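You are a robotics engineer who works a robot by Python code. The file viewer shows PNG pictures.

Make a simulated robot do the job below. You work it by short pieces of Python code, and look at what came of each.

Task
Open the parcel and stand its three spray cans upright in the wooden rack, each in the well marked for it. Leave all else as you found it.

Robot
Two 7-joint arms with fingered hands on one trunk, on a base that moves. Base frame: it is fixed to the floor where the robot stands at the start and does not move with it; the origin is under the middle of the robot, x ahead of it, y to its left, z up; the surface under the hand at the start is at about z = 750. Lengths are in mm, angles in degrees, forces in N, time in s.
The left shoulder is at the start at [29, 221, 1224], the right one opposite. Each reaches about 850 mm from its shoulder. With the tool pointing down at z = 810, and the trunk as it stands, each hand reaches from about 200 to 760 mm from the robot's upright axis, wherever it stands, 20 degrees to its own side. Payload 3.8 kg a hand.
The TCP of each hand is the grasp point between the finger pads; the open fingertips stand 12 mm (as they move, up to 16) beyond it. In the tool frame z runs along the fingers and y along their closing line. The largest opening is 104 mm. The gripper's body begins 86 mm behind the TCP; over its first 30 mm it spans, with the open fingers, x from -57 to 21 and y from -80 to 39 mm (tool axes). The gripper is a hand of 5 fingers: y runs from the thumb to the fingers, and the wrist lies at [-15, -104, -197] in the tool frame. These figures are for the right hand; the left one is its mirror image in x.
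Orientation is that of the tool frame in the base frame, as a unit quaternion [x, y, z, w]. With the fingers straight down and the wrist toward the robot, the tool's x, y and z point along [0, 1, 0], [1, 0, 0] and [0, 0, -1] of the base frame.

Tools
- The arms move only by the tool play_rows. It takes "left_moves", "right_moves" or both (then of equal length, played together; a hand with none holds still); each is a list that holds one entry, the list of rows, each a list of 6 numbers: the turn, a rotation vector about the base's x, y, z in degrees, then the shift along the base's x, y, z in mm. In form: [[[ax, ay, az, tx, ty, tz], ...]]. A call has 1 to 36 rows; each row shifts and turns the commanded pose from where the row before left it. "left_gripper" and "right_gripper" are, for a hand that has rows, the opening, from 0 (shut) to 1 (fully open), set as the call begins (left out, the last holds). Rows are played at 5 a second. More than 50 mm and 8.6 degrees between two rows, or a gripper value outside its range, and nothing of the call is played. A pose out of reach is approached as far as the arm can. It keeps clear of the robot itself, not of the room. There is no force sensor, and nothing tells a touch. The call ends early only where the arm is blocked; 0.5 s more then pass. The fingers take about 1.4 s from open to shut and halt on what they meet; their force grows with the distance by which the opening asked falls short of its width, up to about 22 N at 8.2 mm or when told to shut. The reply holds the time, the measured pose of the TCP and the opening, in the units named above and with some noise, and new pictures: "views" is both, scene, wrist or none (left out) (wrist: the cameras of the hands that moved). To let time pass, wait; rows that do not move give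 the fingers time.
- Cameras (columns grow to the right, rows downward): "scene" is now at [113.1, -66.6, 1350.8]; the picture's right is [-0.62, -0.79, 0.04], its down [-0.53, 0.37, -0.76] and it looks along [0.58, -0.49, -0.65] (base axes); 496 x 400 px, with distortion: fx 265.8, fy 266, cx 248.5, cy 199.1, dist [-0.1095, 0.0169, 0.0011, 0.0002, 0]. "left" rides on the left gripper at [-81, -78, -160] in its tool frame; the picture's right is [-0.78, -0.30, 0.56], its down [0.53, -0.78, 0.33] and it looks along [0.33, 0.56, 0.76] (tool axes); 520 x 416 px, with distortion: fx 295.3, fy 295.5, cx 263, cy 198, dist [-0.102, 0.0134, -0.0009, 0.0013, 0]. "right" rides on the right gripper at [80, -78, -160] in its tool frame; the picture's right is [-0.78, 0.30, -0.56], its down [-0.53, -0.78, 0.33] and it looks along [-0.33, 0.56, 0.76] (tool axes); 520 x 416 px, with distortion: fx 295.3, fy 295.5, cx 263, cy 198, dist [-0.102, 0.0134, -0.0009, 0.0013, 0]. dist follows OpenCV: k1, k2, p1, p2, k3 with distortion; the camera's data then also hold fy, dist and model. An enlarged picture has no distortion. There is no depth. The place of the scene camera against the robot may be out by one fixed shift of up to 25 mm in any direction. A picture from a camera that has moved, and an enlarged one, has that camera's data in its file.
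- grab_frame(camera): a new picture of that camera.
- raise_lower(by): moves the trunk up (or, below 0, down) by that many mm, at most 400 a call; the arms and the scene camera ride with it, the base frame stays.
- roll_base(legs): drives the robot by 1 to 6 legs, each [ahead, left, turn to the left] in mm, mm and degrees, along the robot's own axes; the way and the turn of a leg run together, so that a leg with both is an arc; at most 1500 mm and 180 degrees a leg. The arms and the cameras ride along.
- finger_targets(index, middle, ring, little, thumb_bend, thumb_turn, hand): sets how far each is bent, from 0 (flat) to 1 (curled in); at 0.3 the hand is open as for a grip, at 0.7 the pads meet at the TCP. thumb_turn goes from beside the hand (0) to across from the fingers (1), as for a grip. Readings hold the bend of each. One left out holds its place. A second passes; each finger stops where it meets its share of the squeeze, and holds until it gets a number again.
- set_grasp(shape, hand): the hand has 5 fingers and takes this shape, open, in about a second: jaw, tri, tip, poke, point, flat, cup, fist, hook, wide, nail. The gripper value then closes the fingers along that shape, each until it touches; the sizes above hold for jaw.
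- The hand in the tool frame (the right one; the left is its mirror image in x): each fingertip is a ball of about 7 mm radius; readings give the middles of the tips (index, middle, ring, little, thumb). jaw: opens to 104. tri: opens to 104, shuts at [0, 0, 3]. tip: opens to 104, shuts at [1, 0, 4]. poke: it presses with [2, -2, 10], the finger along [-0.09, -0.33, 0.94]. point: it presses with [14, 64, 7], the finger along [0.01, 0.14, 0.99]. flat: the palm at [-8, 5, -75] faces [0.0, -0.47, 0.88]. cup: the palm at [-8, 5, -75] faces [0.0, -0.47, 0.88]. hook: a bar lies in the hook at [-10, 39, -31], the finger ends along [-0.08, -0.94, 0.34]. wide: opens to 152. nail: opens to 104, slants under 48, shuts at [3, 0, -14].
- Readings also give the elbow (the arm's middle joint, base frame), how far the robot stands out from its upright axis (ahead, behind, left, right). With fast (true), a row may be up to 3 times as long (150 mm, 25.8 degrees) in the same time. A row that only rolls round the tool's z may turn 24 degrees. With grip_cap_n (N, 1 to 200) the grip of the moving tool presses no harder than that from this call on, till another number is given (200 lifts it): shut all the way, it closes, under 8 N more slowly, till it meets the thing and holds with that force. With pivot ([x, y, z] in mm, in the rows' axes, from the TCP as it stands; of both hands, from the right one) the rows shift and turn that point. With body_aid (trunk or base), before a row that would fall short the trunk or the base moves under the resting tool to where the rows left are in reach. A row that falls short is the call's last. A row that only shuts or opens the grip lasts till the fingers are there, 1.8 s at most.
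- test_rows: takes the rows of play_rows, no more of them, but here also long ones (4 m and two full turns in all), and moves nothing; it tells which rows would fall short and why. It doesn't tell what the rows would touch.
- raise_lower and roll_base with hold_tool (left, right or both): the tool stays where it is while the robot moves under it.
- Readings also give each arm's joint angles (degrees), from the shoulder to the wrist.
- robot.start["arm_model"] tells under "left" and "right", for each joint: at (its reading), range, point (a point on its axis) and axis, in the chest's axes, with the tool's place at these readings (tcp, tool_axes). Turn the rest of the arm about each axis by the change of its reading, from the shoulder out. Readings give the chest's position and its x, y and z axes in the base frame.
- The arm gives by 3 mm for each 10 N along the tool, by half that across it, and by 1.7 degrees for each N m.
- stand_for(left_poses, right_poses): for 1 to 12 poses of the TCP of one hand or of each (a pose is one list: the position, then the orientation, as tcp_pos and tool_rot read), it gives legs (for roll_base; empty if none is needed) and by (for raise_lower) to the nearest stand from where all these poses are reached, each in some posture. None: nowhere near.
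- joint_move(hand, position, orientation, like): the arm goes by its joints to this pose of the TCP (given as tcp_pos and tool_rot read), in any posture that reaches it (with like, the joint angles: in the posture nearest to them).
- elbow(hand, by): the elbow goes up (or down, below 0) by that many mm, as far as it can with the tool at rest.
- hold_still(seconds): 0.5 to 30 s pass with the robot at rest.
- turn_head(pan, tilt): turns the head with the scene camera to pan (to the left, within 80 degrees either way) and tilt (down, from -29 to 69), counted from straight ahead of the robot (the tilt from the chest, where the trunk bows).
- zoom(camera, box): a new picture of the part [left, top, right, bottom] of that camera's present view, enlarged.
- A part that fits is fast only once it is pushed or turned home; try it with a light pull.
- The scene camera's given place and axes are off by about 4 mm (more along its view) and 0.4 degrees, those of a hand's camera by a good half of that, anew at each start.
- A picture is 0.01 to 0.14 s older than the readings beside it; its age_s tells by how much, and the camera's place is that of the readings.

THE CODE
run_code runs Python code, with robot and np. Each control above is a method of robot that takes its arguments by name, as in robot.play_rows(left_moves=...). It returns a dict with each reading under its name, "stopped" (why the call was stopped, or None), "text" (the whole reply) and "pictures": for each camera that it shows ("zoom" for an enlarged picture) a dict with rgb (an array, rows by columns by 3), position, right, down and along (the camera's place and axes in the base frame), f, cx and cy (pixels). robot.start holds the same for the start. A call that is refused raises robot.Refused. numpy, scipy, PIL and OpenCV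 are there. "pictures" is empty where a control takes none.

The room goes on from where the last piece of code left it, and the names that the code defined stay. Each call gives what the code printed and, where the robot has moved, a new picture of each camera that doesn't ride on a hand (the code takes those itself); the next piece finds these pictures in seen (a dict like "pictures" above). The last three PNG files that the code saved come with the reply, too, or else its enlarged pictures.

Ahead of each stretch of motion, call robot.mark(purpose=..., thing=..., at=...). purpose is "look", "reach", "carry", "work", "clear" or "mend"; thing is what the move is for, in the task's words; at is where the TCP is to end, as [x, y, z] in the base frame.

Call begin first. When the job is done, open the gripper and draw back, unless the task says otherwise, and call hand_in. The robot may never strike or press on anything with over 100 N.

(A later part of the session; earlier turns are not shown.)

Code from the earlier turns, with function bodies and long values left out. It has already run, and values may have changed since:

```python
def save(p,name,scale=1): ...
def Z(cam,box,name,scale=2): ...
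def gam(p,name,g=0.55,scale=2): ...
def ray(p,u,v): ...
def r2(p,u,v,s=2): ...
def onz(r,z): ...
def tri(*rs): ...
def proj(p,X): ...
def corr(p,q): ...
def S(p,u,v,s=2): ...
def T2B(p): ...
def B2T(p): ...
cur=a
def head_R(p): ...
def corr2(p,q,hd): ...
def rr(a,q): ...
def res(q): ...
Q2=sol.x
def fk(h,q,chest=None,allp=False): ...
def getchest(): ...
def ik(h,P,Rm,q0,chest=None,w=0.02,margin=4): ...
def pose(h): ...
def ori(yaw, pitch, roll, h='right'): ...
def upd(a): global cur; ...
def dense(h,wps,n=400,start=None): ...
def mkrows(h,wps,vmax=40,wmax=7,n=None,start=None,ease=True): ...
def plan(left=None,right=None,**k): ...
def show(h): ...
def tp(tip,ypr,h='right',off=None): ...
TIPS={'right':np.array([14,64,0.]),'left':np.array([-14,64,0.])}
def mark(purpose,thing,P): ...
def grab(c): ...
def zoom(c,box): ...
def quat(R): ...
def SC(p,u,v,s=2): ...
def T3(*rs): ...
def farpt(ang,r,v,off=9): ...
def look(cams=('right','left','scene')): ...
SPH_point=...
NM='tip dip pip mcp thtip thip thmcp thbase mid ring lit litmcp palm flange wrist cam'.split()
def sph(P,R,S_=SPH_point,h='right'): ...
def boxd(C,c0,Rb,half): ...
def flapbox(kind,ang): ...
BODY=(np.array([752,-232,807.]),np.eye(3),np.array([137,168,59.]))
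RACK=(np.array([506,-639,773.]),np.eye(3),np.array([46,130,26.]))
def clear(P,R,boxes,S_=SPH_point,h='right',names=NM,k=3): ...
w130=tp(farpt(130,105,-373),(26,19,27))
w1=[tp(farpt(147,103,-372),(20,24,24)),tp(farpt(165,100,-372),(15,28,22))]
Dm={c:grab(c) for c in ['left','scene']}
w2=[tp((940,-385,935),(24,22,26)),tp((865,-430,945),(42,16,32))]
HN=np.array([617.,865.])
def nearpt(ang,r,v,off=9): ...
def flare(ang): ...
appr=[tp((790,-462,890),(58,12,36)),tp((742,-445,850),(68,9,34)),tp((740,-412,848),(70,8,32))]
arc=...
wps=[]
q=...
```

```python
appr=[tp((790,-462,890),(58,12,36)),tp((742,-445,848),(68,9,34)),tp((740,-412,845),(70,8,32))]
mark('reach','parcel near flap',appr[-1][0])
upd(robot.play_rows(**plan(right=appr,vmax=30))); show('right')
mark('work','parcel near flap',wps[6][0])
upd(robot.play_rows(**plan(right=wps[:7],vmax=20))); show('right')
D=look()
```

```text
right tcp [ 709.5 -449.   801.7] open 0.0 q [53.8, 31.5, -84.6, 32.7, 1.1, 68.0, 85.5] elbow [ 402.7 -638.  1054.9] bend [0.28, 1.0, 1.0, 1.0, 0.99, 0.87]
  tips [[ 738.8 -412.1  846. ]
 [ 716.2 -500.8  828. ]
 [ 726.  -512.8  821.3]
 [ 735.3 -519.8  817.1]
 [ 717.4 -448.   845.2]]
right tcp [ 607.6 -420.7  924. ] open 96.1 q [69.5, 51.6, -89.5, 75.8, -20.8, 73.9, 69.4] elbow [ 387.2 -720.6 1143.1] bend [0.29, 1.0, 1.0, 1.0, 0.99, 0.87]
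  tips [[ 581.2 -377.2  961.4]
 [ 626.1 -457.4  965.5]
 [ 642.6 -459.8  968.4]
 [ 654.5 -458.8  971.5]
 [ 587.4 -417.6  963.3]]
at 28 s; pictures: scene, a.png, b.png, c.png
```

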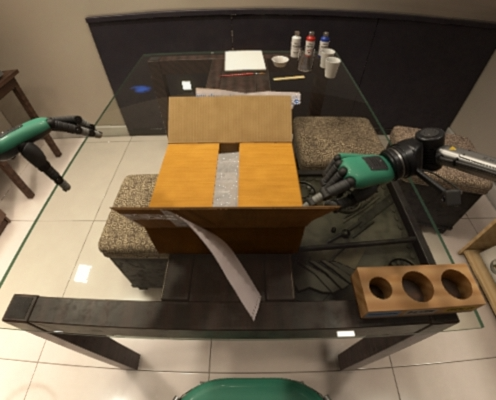

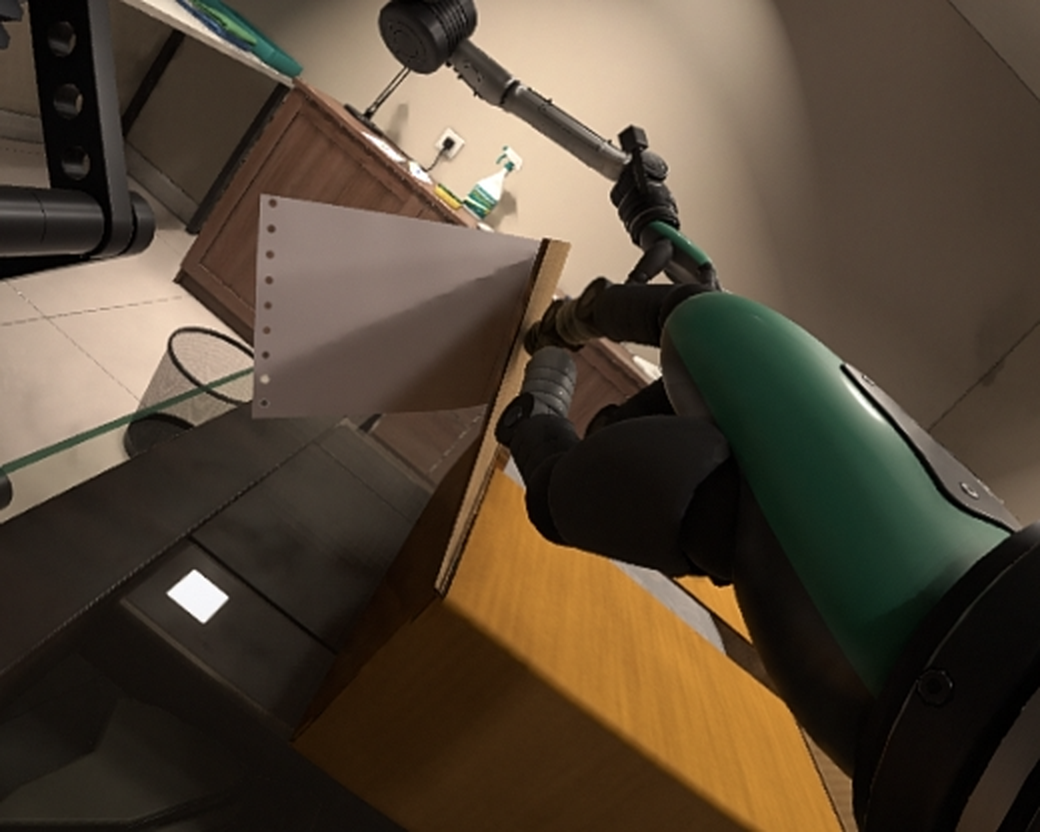

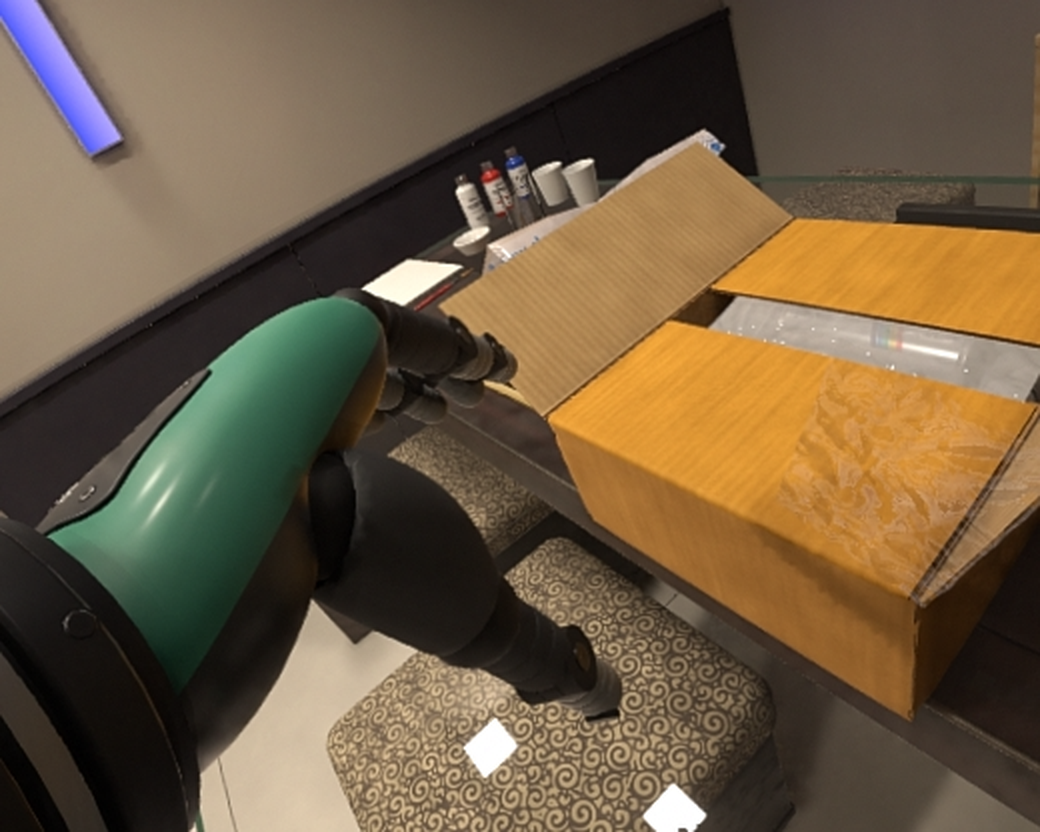

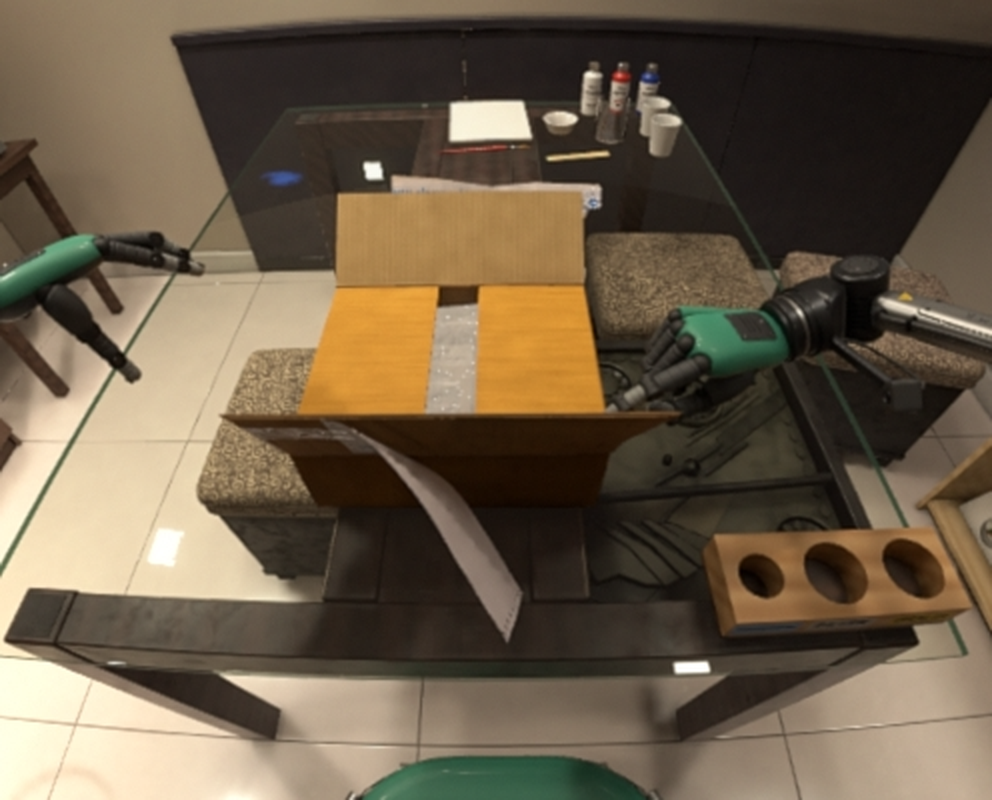

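```python
w1=[wps[7],wps[8],tp(nearpt(180,101,-375),(96,31,1))]
mark('work','parcel near flap',w1[-1][0])
upd(robot.play_rows(**plan(right=w1,vmax=20))); show('right')
Dm={c:grab(c) for c in ['left','scene']}
w2=[tp((530,-378,915),(92,33,1)),tp((600,-372,975),(75,36,1))]
mark('reach','parcel right inner flap',w2[-1][0])
upd(robot.play_rows(**plan(right=w2,vmax=30))); show('right')
D=look()
```

```text
right tcp [ 536.3 -431.8  852.1] open 0.0 q [67.1, 65.3, -96.8, 100.1, -35.5, 48.0, 79.1] elbow [ 330.2 -762.7 1155.8] bend [0.28, 1.0, 1.0, 1.0, 0.99, 0.87]
  tips [[ 518.1 -375.5  876.1]
 [ 549.2 -458.4  902.5]
 [ 565.1 -462.6  906.4]
 [ 577.1 -462.8  909.4]
 [ 517.6 -414.9  888.5]]
right tcp [ 595.2 -433.8  955.8] open 0.0 q [86.9, 71.8, -100.9, 112.6, -50.6, 36.0, 118.1] elbow [ 317.6 -780.6 1201.8] bend [0.28, 1.0, 1.0, 1.0, 0.99, 0.87]
  tips [[ 599.2 -372.8  974.2]
 [ 599.5 -458.5 1008.5]
 [ 612.9 -467.8 1012.8]
 [ 624.2 -471.9 1015.9]
 [ 585.1 -408.   990.3]]
at 32 s; pictures: scene, a.png, b.png, c.png
```

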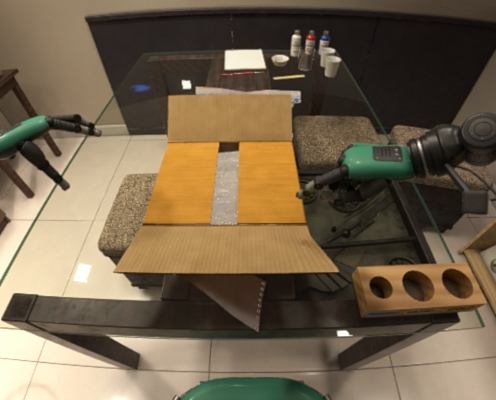

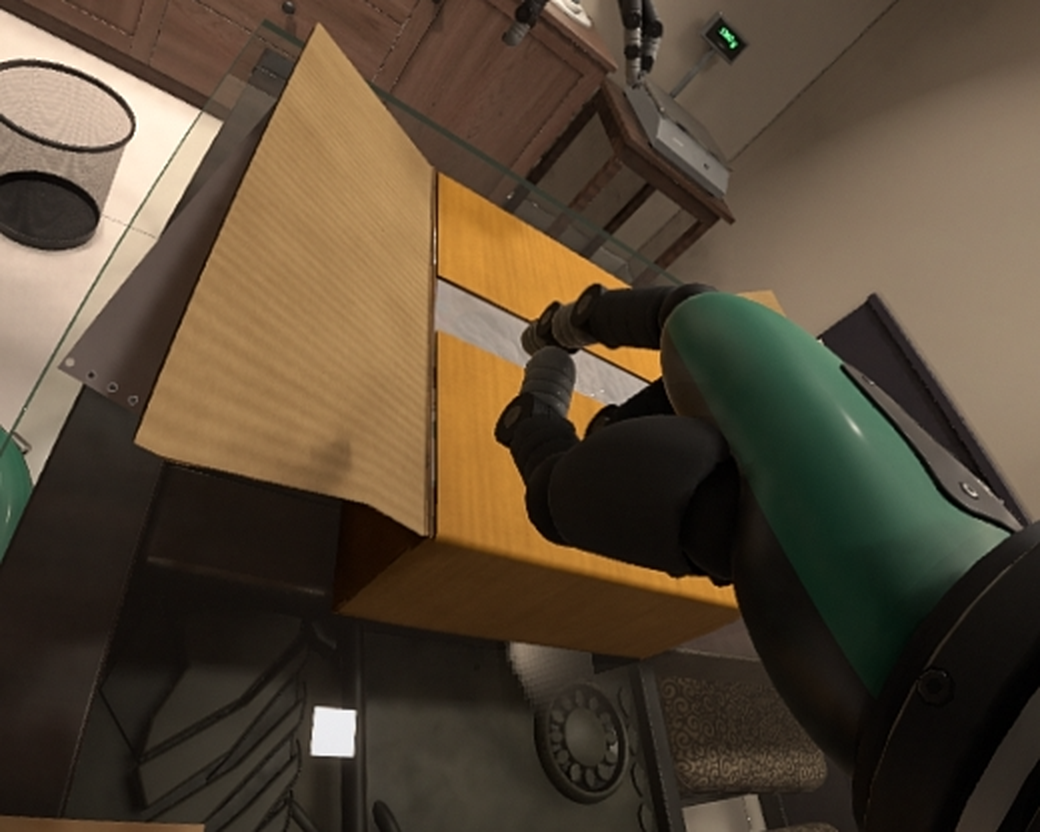

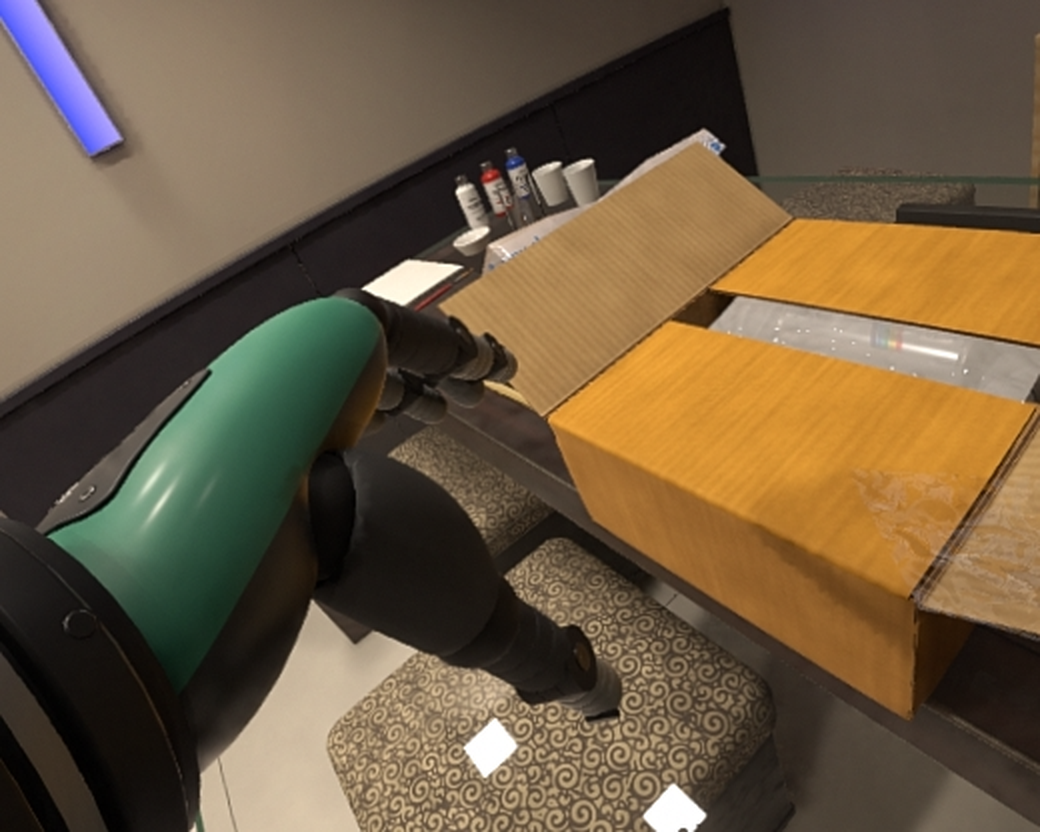

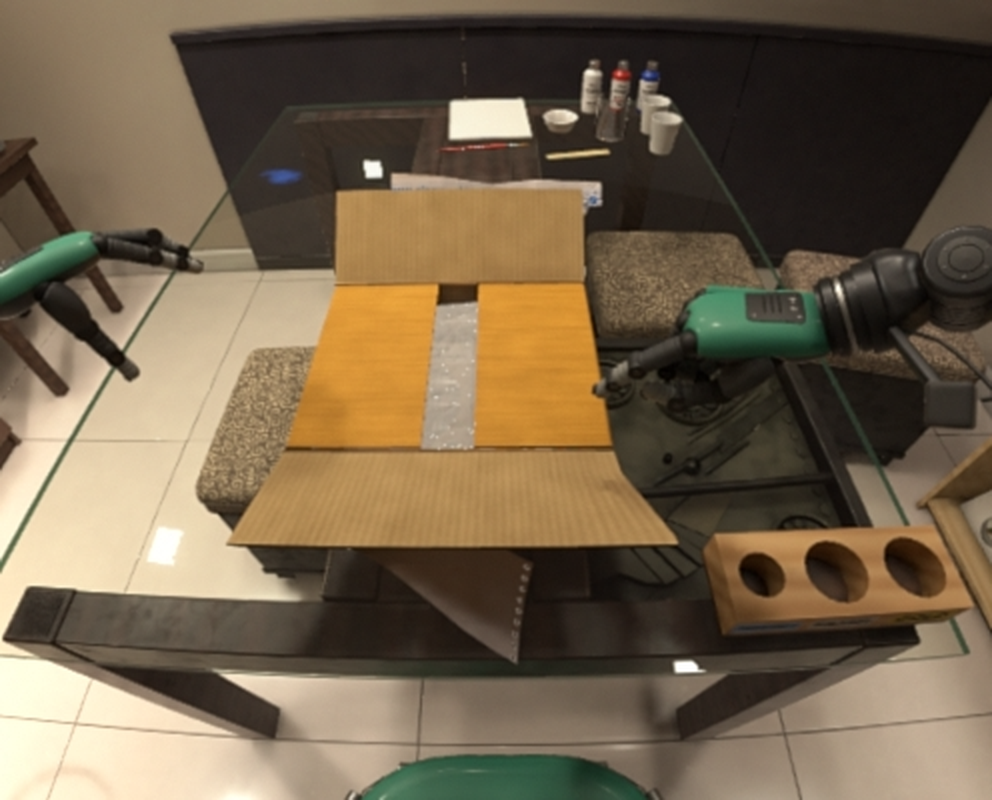

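```python
g1=zoom('left',[330,125,520,230]); gam(g1,'a.png',1.0)
g2=zoom('scene',[180,132,280,232]); gam(g2,'b.png',1.0)
g3=zoom('right',[205,125,335,225]); gam(g3,'c.png',1.0)
```

```text
at 32 s; pictures: a.png, b.png, c.png
```

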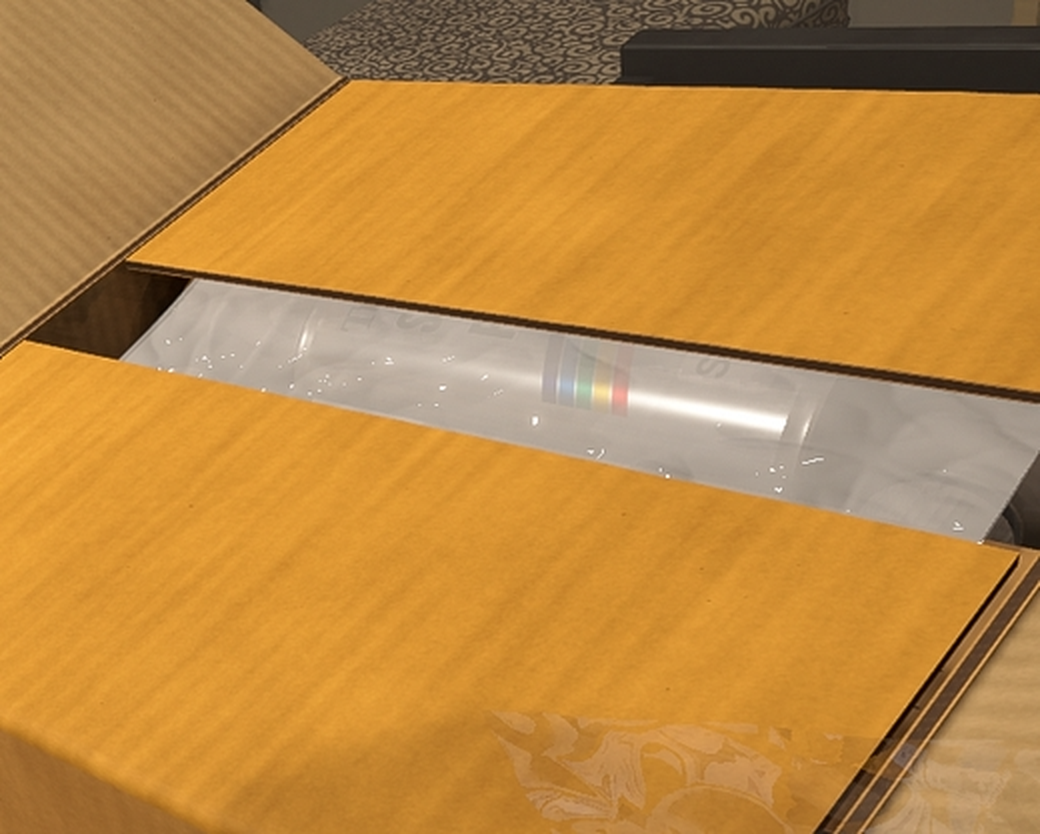

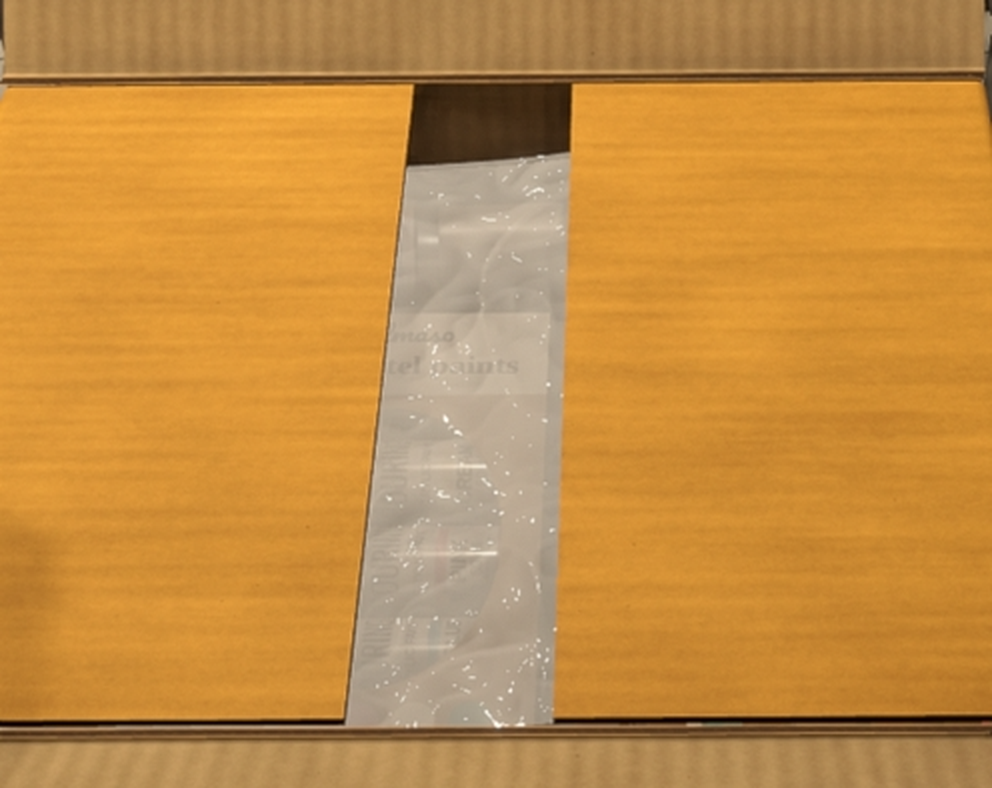

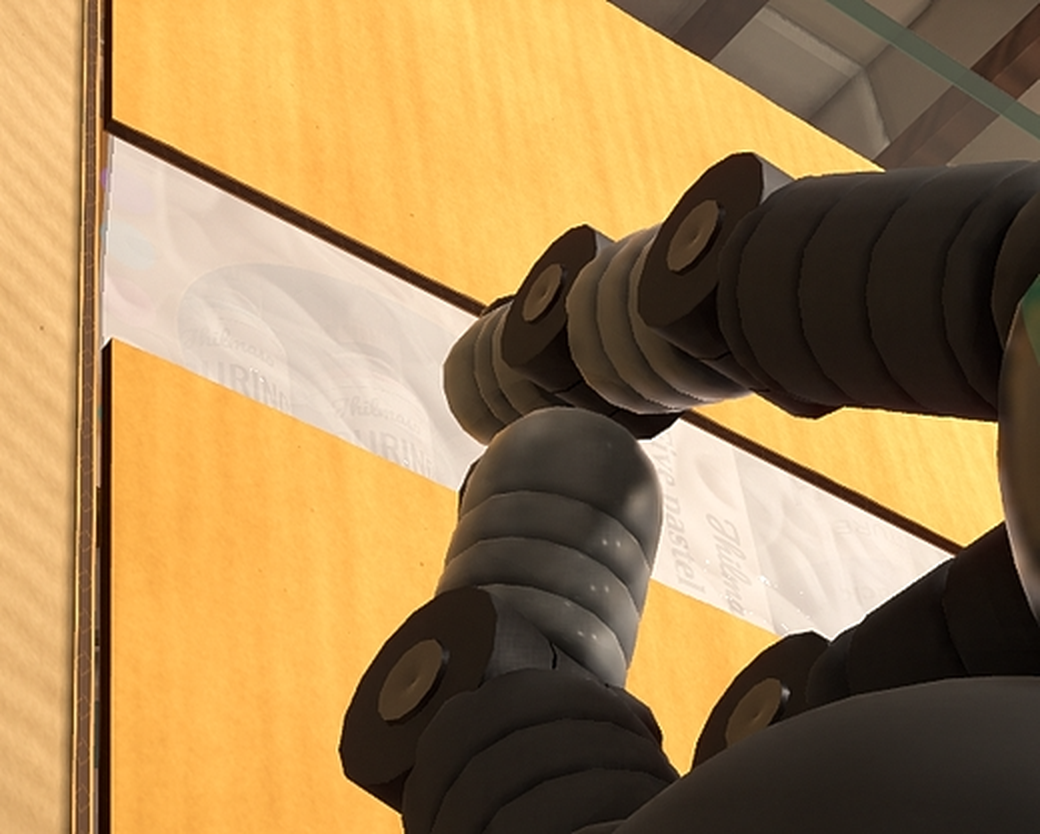

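```python
print('R far',T3(r2(g1,126,262),SC(g2,573,85)),'L far',T3(r2(g1,22,341),SC(g2,414,86)))
print('L near',T3(r2(g1,1018,553),SC(g2,344,720),r2(g3,112,120)),'R near',T3(SC(g2,555,718),r2(g3,112,338)))
def line2(a1,a2,b1,b2):
    # 3D line seen as two rays in each of two cameras; returns the points on rays a1,a2
    o,d1=b1; n=np.cross(d1,b2[1]); out=[]
    for oa,da in (a1,a2):
        t=((o-oa)@n)/(da@n); out.append(B2T(oa+t*da))
    return out
print('sheet far edge',line2(SC(g2,407,167),SC(g2,570,152),r2(g1,195,278),r2(g1,120,360)))
print('text Thilmaso/pastel: p', T3(SC(g2,400,367),r2(g3,690,575)))
for z_ in [820,830,840,850]: print(z_,'sheet near edge',B2T(onz(r2(g1,1036,452),z_)),B2T(onz(r2(g1,985,540),z_)),'can',B2T(onz(r2(g1,590,370),z_)))
sc=corr2(D['scene'],Q2,cur['robot x, y, heading'][2])
print('near flap tip',T3(SC(D['scene'],231,544),r2(D['right'],318,23)),T3(SC(D['scene'],678,544),r2(D['right'],135,441)))
print('far flap tip',T3(SC(D['scene'],337,191),r2(D['left'],440,311)),T3(SC(D['scene'],581,189),r2(D['left'],697,143)))
```

```text
R far (array([ 880.4, -259.8,  867.2]), [1.2, 1.2]) L far (array([ 880.8, -205.8,  867.6]), [1.7, 1.7])
L near (array([ 620.2, -206.5,  866.2]), [2.4, 1.1, 1.3]) R near (array([ 618.7, -261. ,  866.6]), [0.2, 0.2])
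sheet far edge [array([ 873.8, -200.9,  836. ]), array([ 890.2, -257.1,  828.5])]
text Thilmaso/pastel: p (array([ 787.8, -203.9,  825. ]), [0.6, 0.6])
820 sheet near edge [ 645.7 -302.5  820. ] [ 643.1 -265.4  820. ] can [ 752.4 -306.1  820. ]
830 sheet near edge [ 642.4 -289.2  830. ] [ 640.  -253.4  830. ] can [ 745.5 -292.7  830. ]
840 sheet near edge [ 639.1 -276.   840. ] [ 636.8 -241.4  840. ] can [ 738.5 -279.4  840. ]
850 sheet near edge [ 635.8 -262.7  850. ] [ 633.6 -229.4  850. ] can [ 731.6 -266.   850. ]
near flap tip (array([487.9, -69.8, 918.5]), [0.1, 0.1]) (array([ 487.3, -426.1,  919.5]), [0.5, 0.5])
far flap tip (array([983.2, -65.3, 948.8]), [1.9, 1.9]) (array([ 983. , -397.4,  948.7]), [0.6, 0.6])
at 32 s; pictures: none, as the robot has not moved
```

```python
mark('reach','parcel left inner flap',T2B((700,-290,900)))
upd(robot.set_grasp(shape='flat',hand='right')); show('right'); print(cur['right_fingertips'])
D=look(('scene','left','right'))
```

```text
right tcp [ 595.1 -433.6  955.5] open 95.9 q [86.8, 71.8, -100.9, 112.6, -50.5, 36.1, 118.0] elbow [ 317.6 -780.6 1201.8] bend [0.01, 0.06, 0.09, 0.15, 0.34, 0.31]
  tips [[ 607.4 -350.5 1004.4]
 [ 629.9 -349.7  994.8]
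 [ 648.6 -365.3  994.4]
 [ 664.6 -394.7  999.6]
 [ 567.2 -384.9 1016.4]]
[[11.5, 93.8, -22.6], [-10.1, 97.7, -11.8], [-32.3, 88.1, -14.8], [-55.5, 66.8, -27.1], [41.2, 55.0, -46.2]]
at 33 s; pictures: scene, a.png, b.png, c.png
```

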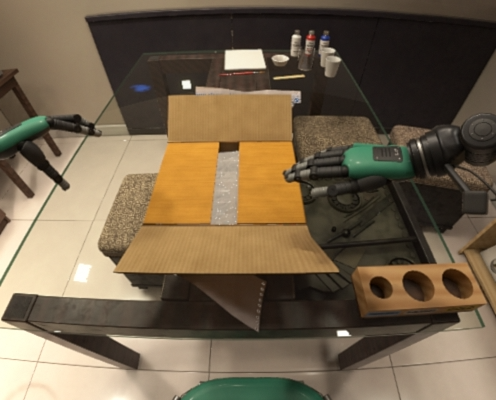

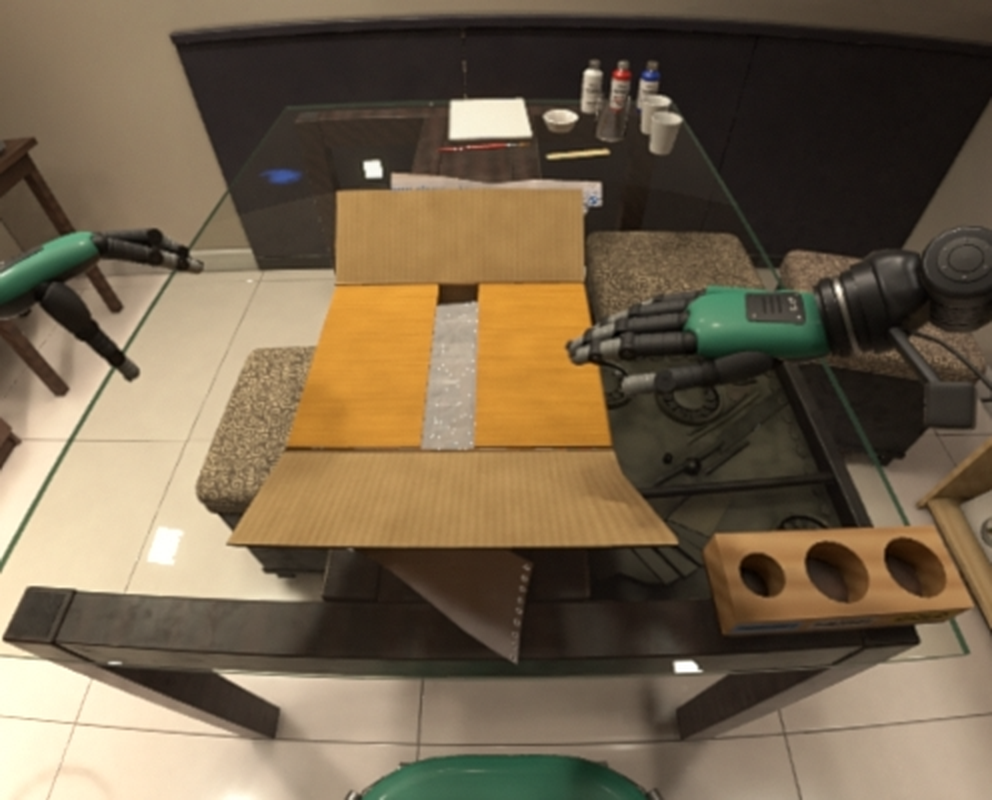

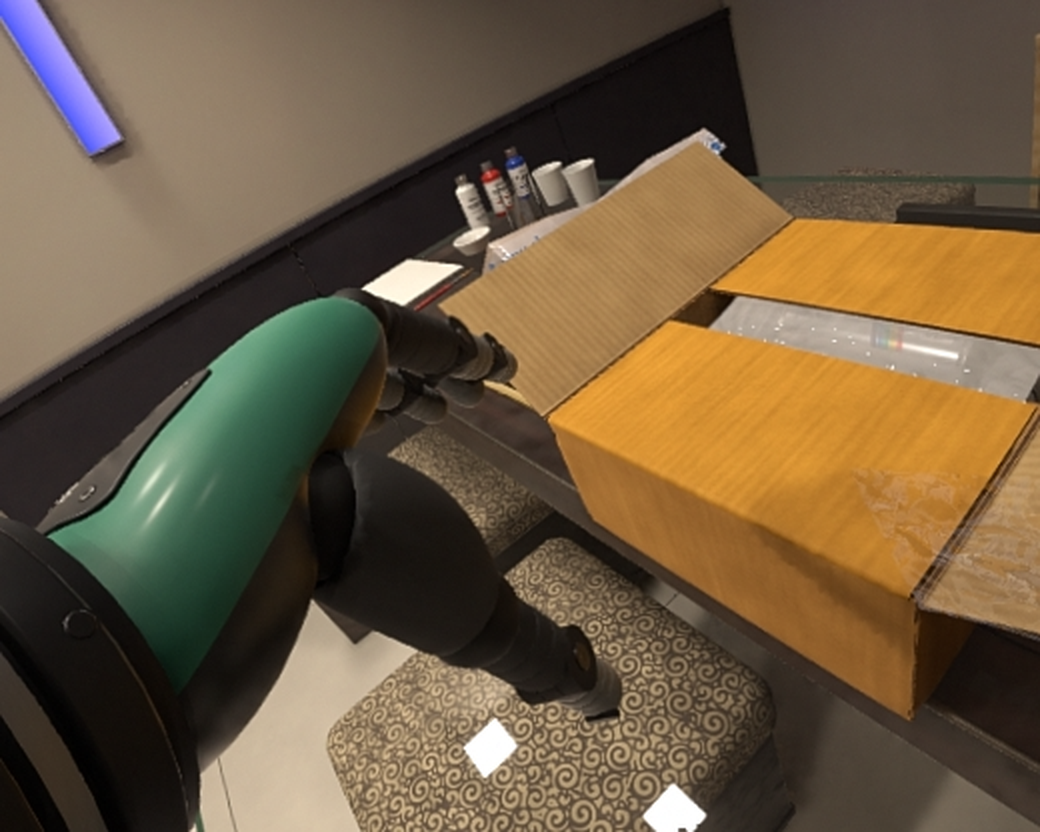

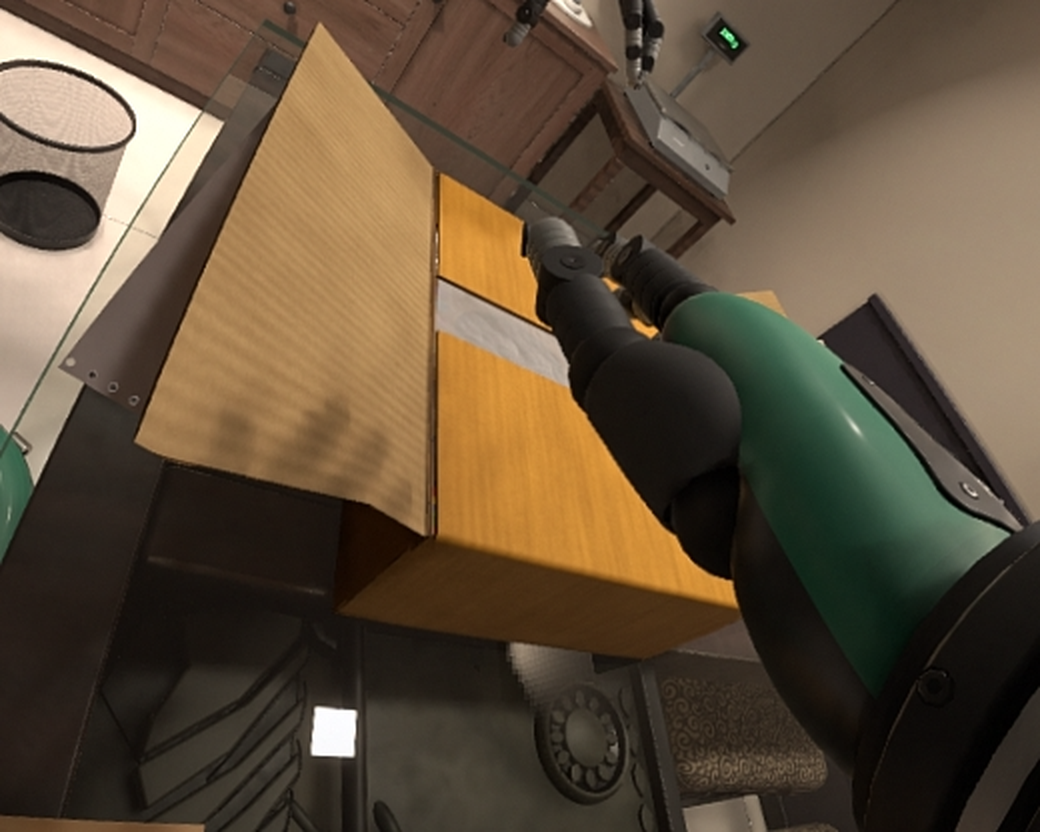

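```python
TIPS['right']=np.array([-10,100,-13.])
Lwait=tp((520,70,1050),(-48,35,8),'left',off=(0,0,0))
Rpre=tp((722,-243,888),(72,44,0))
pl=plan(left=[Lwait],right=[tp((680,-285,945),(73,41,0)),Rpre],vmax=35)
print(robot.test_rows(**pl)['text'])
mark('reach','parcel left inner flap',Rpre[0])
upd(robot.play_rows(**pl)); show('right'); show('left'); print(cur['right_fingertips'])
D=look(('scene','left','right'))
```

```text
every row is in reach
left fingertips at the last pose, as now bent (base frame): [[537.0, -159.0, 1065.0], [552.0, -152.0, 1063.0], [568.0, -144.0, 1065.0], [579.0, -129.0, 1080.0], [488.0, -58.0, 1030.0]]
right fingertips at the last pose, as now bent (base frame): [[581.0, -461.0, 896.0], [601.0, -471.0, 886.0], [613.0, -492.0, 887.0], [618.0, -525.0, 897.0], [532.0, -477.0, 913.0]]
right tcp [ 684.6 -333.   859.9] open 0.0 q [83.3, 39.1, -106.3, 85.9, -60.8, 27.8, 130.7] elbow [ 440.1 -674.  1174.6] bend [0.0, 0.0, 0.0, 0.0, 0.32, 0.0]
  tips [[ 701.6 -242.2  899.7]
 [ 725.9 -239.5  896.2]
 [ 742.8 -253.9  899. ]
 [ 758.4 -283.4  907.1]
 [ 662.6 -274.2  915. ]]
left tcp [ 521.1   71.1 1048.9] open 103.4 q [-30.3, 51.4, 52.1, 121.7, 106.6, -75.3, -37.2] elbow [ 124.9  172.5 1079.9] bend [0.3, 0.3, 0.3, 0.3, 0.3, 0.97]
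  tips [[ 558.9   29.3 1064.1]
 [ 570.6   40.9 1061.6]
 [ 583.9   53.5 1064.1]
 [ 588.5   71.3 1079.4]
 [ 479.1  107.7 1029.2]]
[[11.8, 96.7, -25.1], [-10.5, 106.1, -20.0], [-31.0, 98.1, -24.1], [-54.9, 76.4, -35.7], [39.1, 57.2, -46.8]]
at 35 s; pictures: scene, a.png, b.png, c.png
```

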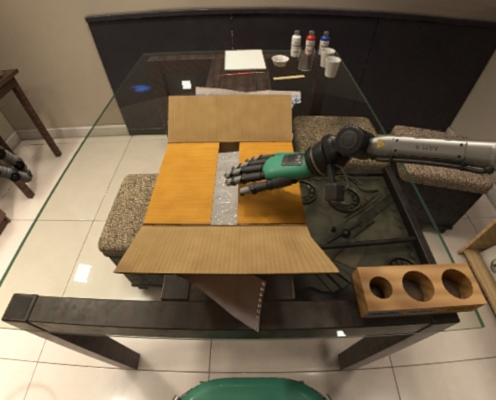

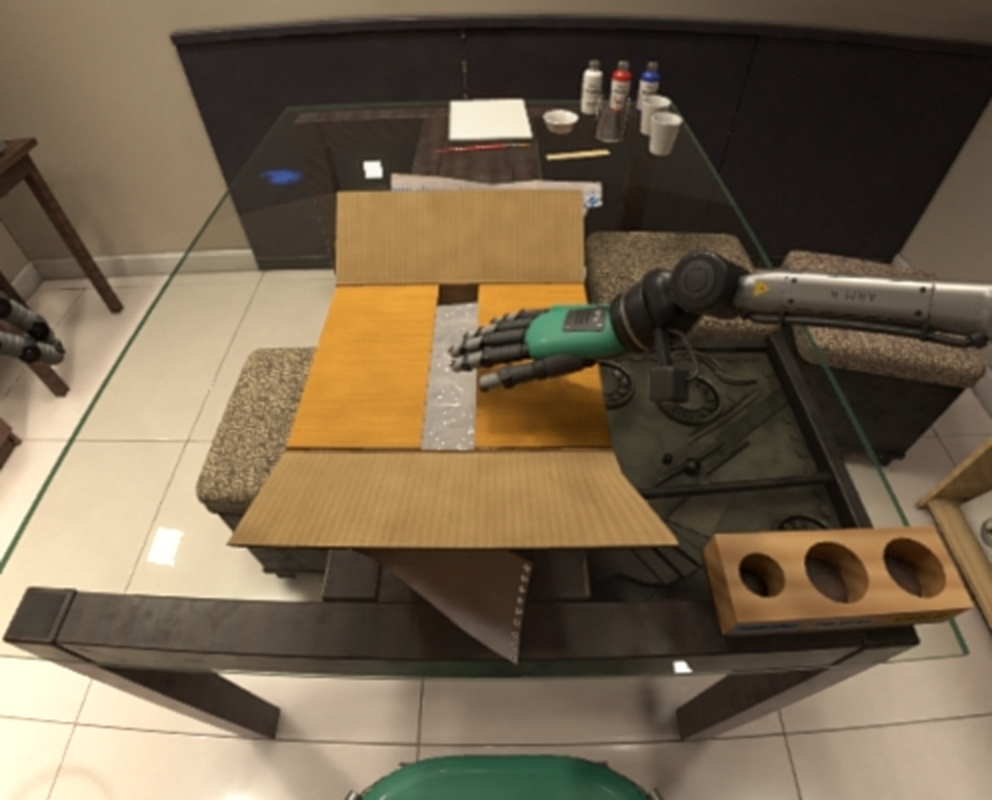

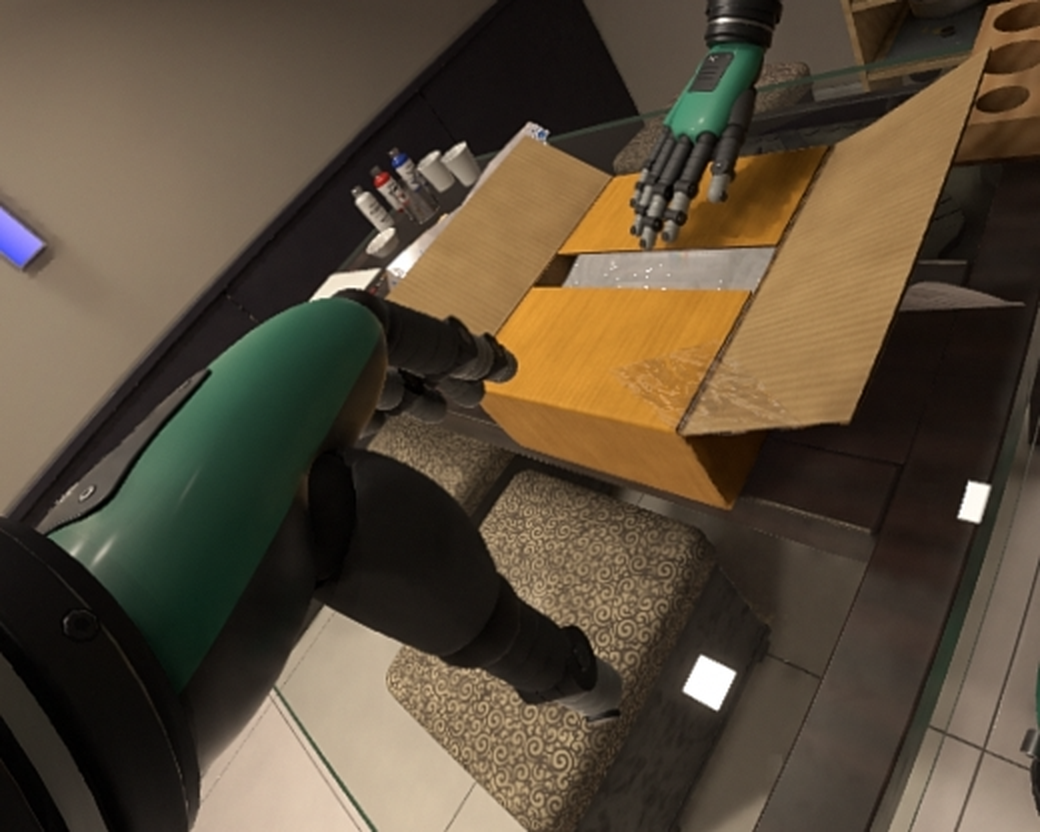

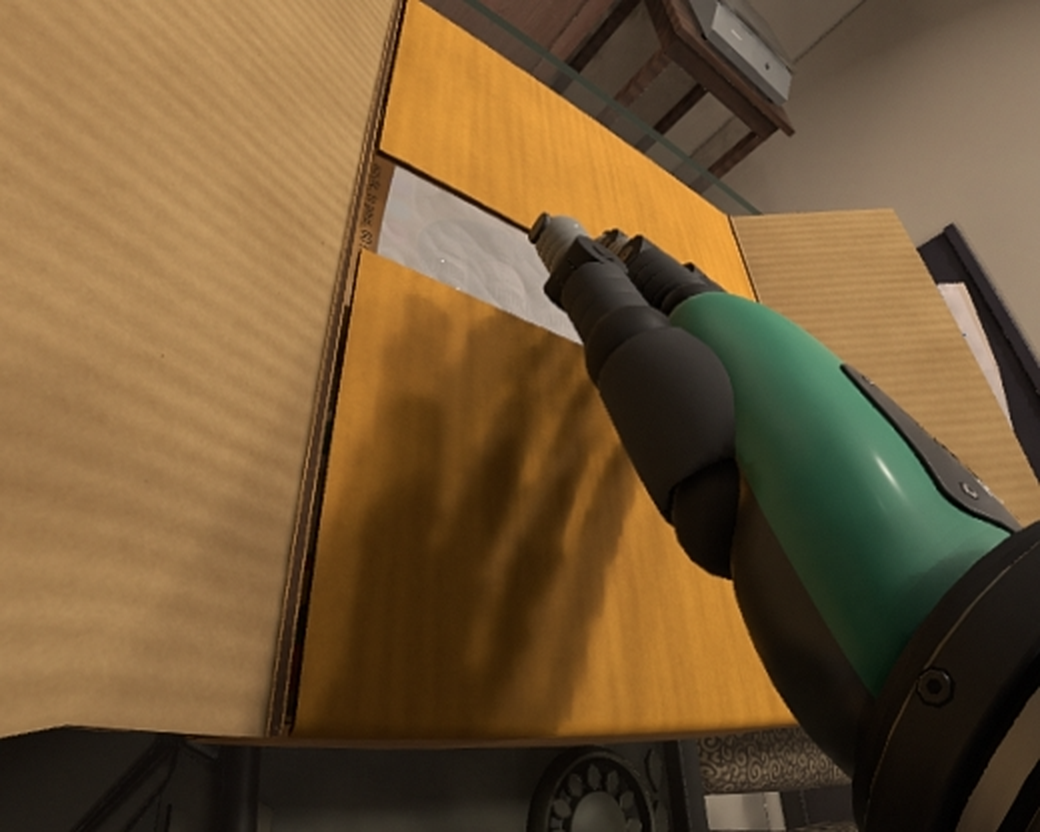

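```python
ft=np.array(cur['right_fingertips']); TIPS['right']=ft[1].copy(); TIPS['left']=ft[1]*[-1,1,1]
mcp=np.array([[7,31,-80],[-10,35,-79],[-27,30,-82],[-43,22,-86],[28,-25,-100.]])
L=[];NF=[]
for i,n in enumerate(['i','m','r','l','t']):
    for t in np.linspace(0,1,9):
        L.append(list(ft[i]+(mcp[i]-ft[i])*t)+[(7+2*t) if i<4 else (9+7*t)]); NF.append(f'{n}{t:.1f}:')
for s_,n in zip(SPH_point[-4:],NM[-4:]): L.append(list(s_)); NF.append(n)
SPH_flat=np.array(L)
def flapbox(kind,ang):
    a=np.radians(ang)
    if kind=='far': h=np.array([886,-232,866.]); d=np.array([-np.cos(a),0,np.sin(a)]); ax=np.array([0,1.,0]); L,Wd=130,168
    if kind=='near': h=np.array([617,-240,865.]); d=np.array([np.cos(a),0,np.sin(a)]); ax=np.array([0,1.,0]); L,Wd=140,180
    if kind=='right': h=np.array([750,-398,864.]); d=np.array([0,np.cos(a),np.sin(a)]); ax=np.array([1.,0,0]); L,Wd=138,131
    if kind=='left': h=np.array([750,-68,864.]); d=np.array([0,-np.cos(a),np.sin(a)]); ax=np.array([1.,0,0]); L,Wd=138,131
    return h+d*L/2,np.stack([d,ax,np.cross(d,ax)],1),np.array([L/2,Wd,1.7])
for ypr in [(72,44,0),(78,50,0),(78,50,-6),(82,52,-4),(85,55,0),(75,55,0)]:
    w=tp((725,-203,846),ypr); C,r_=sph(*w,SPH_flat)
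    print(ypr,clear(*w,{'L':flapbox('left',0),'R':flapbox('right',0),'near':flapbox('near',157)},SPH_flat,names=NF,k=2),C[[0,9,18,27,36],1:].tolist().__repr__()[:0],C[[0,9,18,27,36],2],C[[0,9,18,27,36],1])
```

```text
(72, 44, 0) {'L': 'i0.1:4 m0.1:5', 'R': 'l0.2:-6 t0.2:-2', 'near': 't0.6:27 t0.5:27'}  [849.6 846.  848.8 856.9 864.8] [-205.7 -203.  -217.5 -247.  -237.6]
(78, 50, 0) {'L': 'm0.1:4 i0.1:4', 'R': 'l0.2:0 t0.1:3', 'near': 't0.2:39 t0.1:39'}  [850.6 846.  849.7 860.1 870.2] [-207.8 -203.  -215.3 -242.  -241.8]
(78, 50, -6) {'L': 'm0.1:4 i0.1:7', 'R': 't0.1:-2 t0.2:3', 'near': 't0.2:40 t0.1:40'}  [849.1 846.  851.1 863.2 866.9] [-209.7 -203.  -213.7 -238.8 -246.2]
(82, 52, -4) {'L': 'm0.1:4 i0.0:6', 'R': 't0.1:1 t0.0:4', 'near': 't0.0:44 t0.1:44'}  [850.  846.  850.8 863.1 869.8] [-210.5 -203.  -212.8 -236.5 -247.9]
(85, 55, 0) {'L': 'm0.1:3 i0.0:5', 'R': 't0.1:6 t0.0:7', 'near': 't0.0:45 t0.1:46'}  [851.4 846.  850.4 862.7 874.5] [-210.2 -203.  -212.6 -235.9 -246.4]
(75, 55, 0) {'L': 'i0.1:2 m0.1:3', 'R': 'l0.2:4 l0.1:5', 'near': 't0.1:38 t0.0:39'}  [851.4 846.  850.4 862.7 874.5] [-206.1 -203.  -215.9 -242.6 -236.5]
at 35 s; pictures: none, as the robot has not moved
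```

```python
def sidept(side,ang,r,u,off=9):
    a=np.radians(ang); sg=-1 if side=='left' else 1; h=np.array([-68.,864]) if side=='left' else np.array([-398.,864])
    d=np.array([sg*np.cos(a),np.sin(a)]); n=np.array([-sg*np.sin(a),np.cos(a)])
    p=h+r*d-off*n; return (u,p[0],p[1])
ins=[tp((725,-222,864),(77,52,0)),tp((725,-212,849),(78,54,0)),tp((725,-201,845),(78,54,0))]
arcL=[(0,130,(78,52,0)),(10,125,(77,48,0)),(25,118,(75,42,0)),(45,112,(72,36,0)),(68,108,(68,32,0)),(92,106,(63,30,0)),(120,105,(58,31,0)),(148,104,(54,35,0)),(175,102,(52,40,0))]
q=cur['right_joint angles']; wL=[]
for w in ins:
    q,e1,e2=ik('right',*w,q); print(q,round(e1,1),clear(*w,{'L':flapbox('left',0),'R':flapbox('right',0)},SPH_flat,names=NF,k=2))
for a,r_,ypr in arcL:
    w=tp(sidept('left',a,r_,725-a*0.12),ypr); wL.append(w); q,e1,e2=ik('right',*w,q)
    print(a,np.array(sidept('left',a,r_,725)),q,round(e1,1),clear(*w,{'L':flapbox('left',a),'R':flapbox('right',0),'near':flapbox('near',157),'body':BODY},SPH_flat,names=NF,k=2))
t=robot.test_rows(**plan(right=ins+wL,vmax=25)); print(t['text'])
if 'every row' in t['text']:
    mark('reach','parcel left inner flap',ins[-1][0])
    upd(robot.play_rows(**plan(right=ins,vmax=14))); show('right')
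    mark('work','parcel left inner flap',wL[3][0])
    upd(robot.play_rows(**plan(right=wL[:4],vmax=16))); show('right')
    D=look(('scene','left','right'))
```

```text
[  84.9   30.6 -108.7   77.4  -62.2   35.2  131.1] 0.0 {'L': 'm0.0:9 i0.0:13', 'R': 'l0.0:6 r0.2:11'}
[  84.4   27.2 -109.5   74.   -62.7   36.2  131.3] 0.0 {'L': 'i0.0:6 m0.0:8', 'R': 'l0.1:-0 l0.0:3'}
[  84.    25.3 -109.6   72.7  -62.9   35.7  132. ] 0.0 {'L': 'i0.1:2 m0.1:3', 'R': 'l0.2:4 l0.4:7'}
0 [ 725. -198.  855.] [  83.5   26.3 -108.3   73.7  -62.    35.   130.7] 0.0 {'L': 'm0.1:-6 i0.0:-5', 'R': 'l0.2:12 l0.1:13', 'near': 't0.0:42 t0.1:42', 'body': 'm0.0:-18 r0.0:-14'}
10 [ 725.  -192.7  876.8] [  83.2   28.9 -106.6   77.2  -61.1   32.5  130.5] 0.0 {'L': 'i0.1:-5 m0.1:-5', 'R': 'l0.1:29 l0.0:29', 'near': 't0.0:48 t0.1:49', 'body': 'm0.0:4 r0.0:7'}
25 [ 725.  -178.7  905.7] [  82.3   31.2 -104.6   81.7  -60.4   27.4  131.2] 0.0 {'L': 'i0.1:-2 m0.2:-1', 'R': 'l0.1:56 l0.0:56', 'near': 't0.0:62 t0.1:63', 'body': 'm0.0:33 r0.0:35'}
45 [ 725.  -153.6  936.8] [  83.3   31.3 -105.5   86.4  -61.3   19.2  136.2] 0.0 {'L': 'm0.0:0 i0.0:1', 'R': 't0.5:86 t0.6:87', 'near': 't0.0:81 t0.1:82', 'body': 'm0.0:64 r0.0:65'}
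68 [ 725.  -116.8  960.8] [  93.3   24.8 -118.3   89.9  -58.     4.1  146.2] 0.0 {'L': 'm0.0:0 i0.0:1', 'R': 'palm106 t1.0:108', 'near': 'cam90 t0.0:97', 'body': 'm0.0:88 r0.0:89'}
92 [725.  -73.3 970.2] [ 104.1   10.8 -132.3   90.9  -39.2  -12.1  146.6] 0.0 {'L': 'i0.0:-0 m0.0:0', 'R': 'flange122 palm125', 'near': 'cam84 t1.0:97', 'body': 'm0.0:97 r0.0:98'}
120 [725.  -23.3 959.4] [ 108.4   -5.1 -138.9   86.8  -20.9  -20.1  146.4] 0.0 {'L': 'i0.0:-2 m0.0:0', 'R': 'flange125 wrist130', 'near': 'cam73 t1.0:85', 'body': 'r0.0:90 l0.0:90'}
148 [725.   15.4 926.7] [ 108.   -18.1 -143.    78.7   -2.9  -19.8  142.2] 0.0 {'L': 'i0.0:-0 m0.0:0', 'R': 'wrist132 flange135', 'near': 'cam53 t1.0:61', 'body': 'l0.0:65 l0.1:66'}
175 [725.   32.8 881.9] [  98.3  -19.  -138.1   69.9   24.3  -18.2  108.9] 0.0 {'L': 'm0.0:0 i0.0:3', 'R': 'wrist127 flange136', 'near': 'cam27 t1.0:30', 'body': 'l0.4:39 l0.2:40'}
every row is in reach
right fingertips at the last pose, as now bent (base frame): [[654.0, -188.0, 883.0], [675.0, -202.0, 881.0], [679.0, -224.0, 883.0], [671.0, -257.0, 890.0], [603.0, -189.0, 896.0]]
right tcp [ 692.6 -302.7  826.2] open 0.0 q [83.8, 25.2, -109.7, 72.7, -63.1, 35.4, 132.0] elbow [ 471.8 -608.6 1167.5] bend [0.0, 0.0, 0.0, 0.0, 0.7, 0.0]
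  tips [[ 701.2 -205.3  849.7]
 [ 725.  -200.8  844.5]
 [ 743.4 -212.8  848.8]
 [ 762.2 -238.9  860.8]
 [ 665.1 -237.9  871.6]]
right tcp [ 678.1 -242.   885.5] open 0.0 q [83.3, 31.2, -105.8, 86.6, -61.9, 18.8, 137.0] elbow [ 456.8 -637.6 1167.5] bend [0.0, 0.0, 0.0, 0.0, 0.7, 0.0]
  tips [[ 693.6 -157.4  937.7]
 [ 718.3 -154.8  934.9]
 [ 734.8 -169.2  937.1]
 [ 749.9 -199.6  941.8]
 [ 652.7 -190.6  946.6]]
at 39 s; pictures: scene, a.png, b.png, c.png
```

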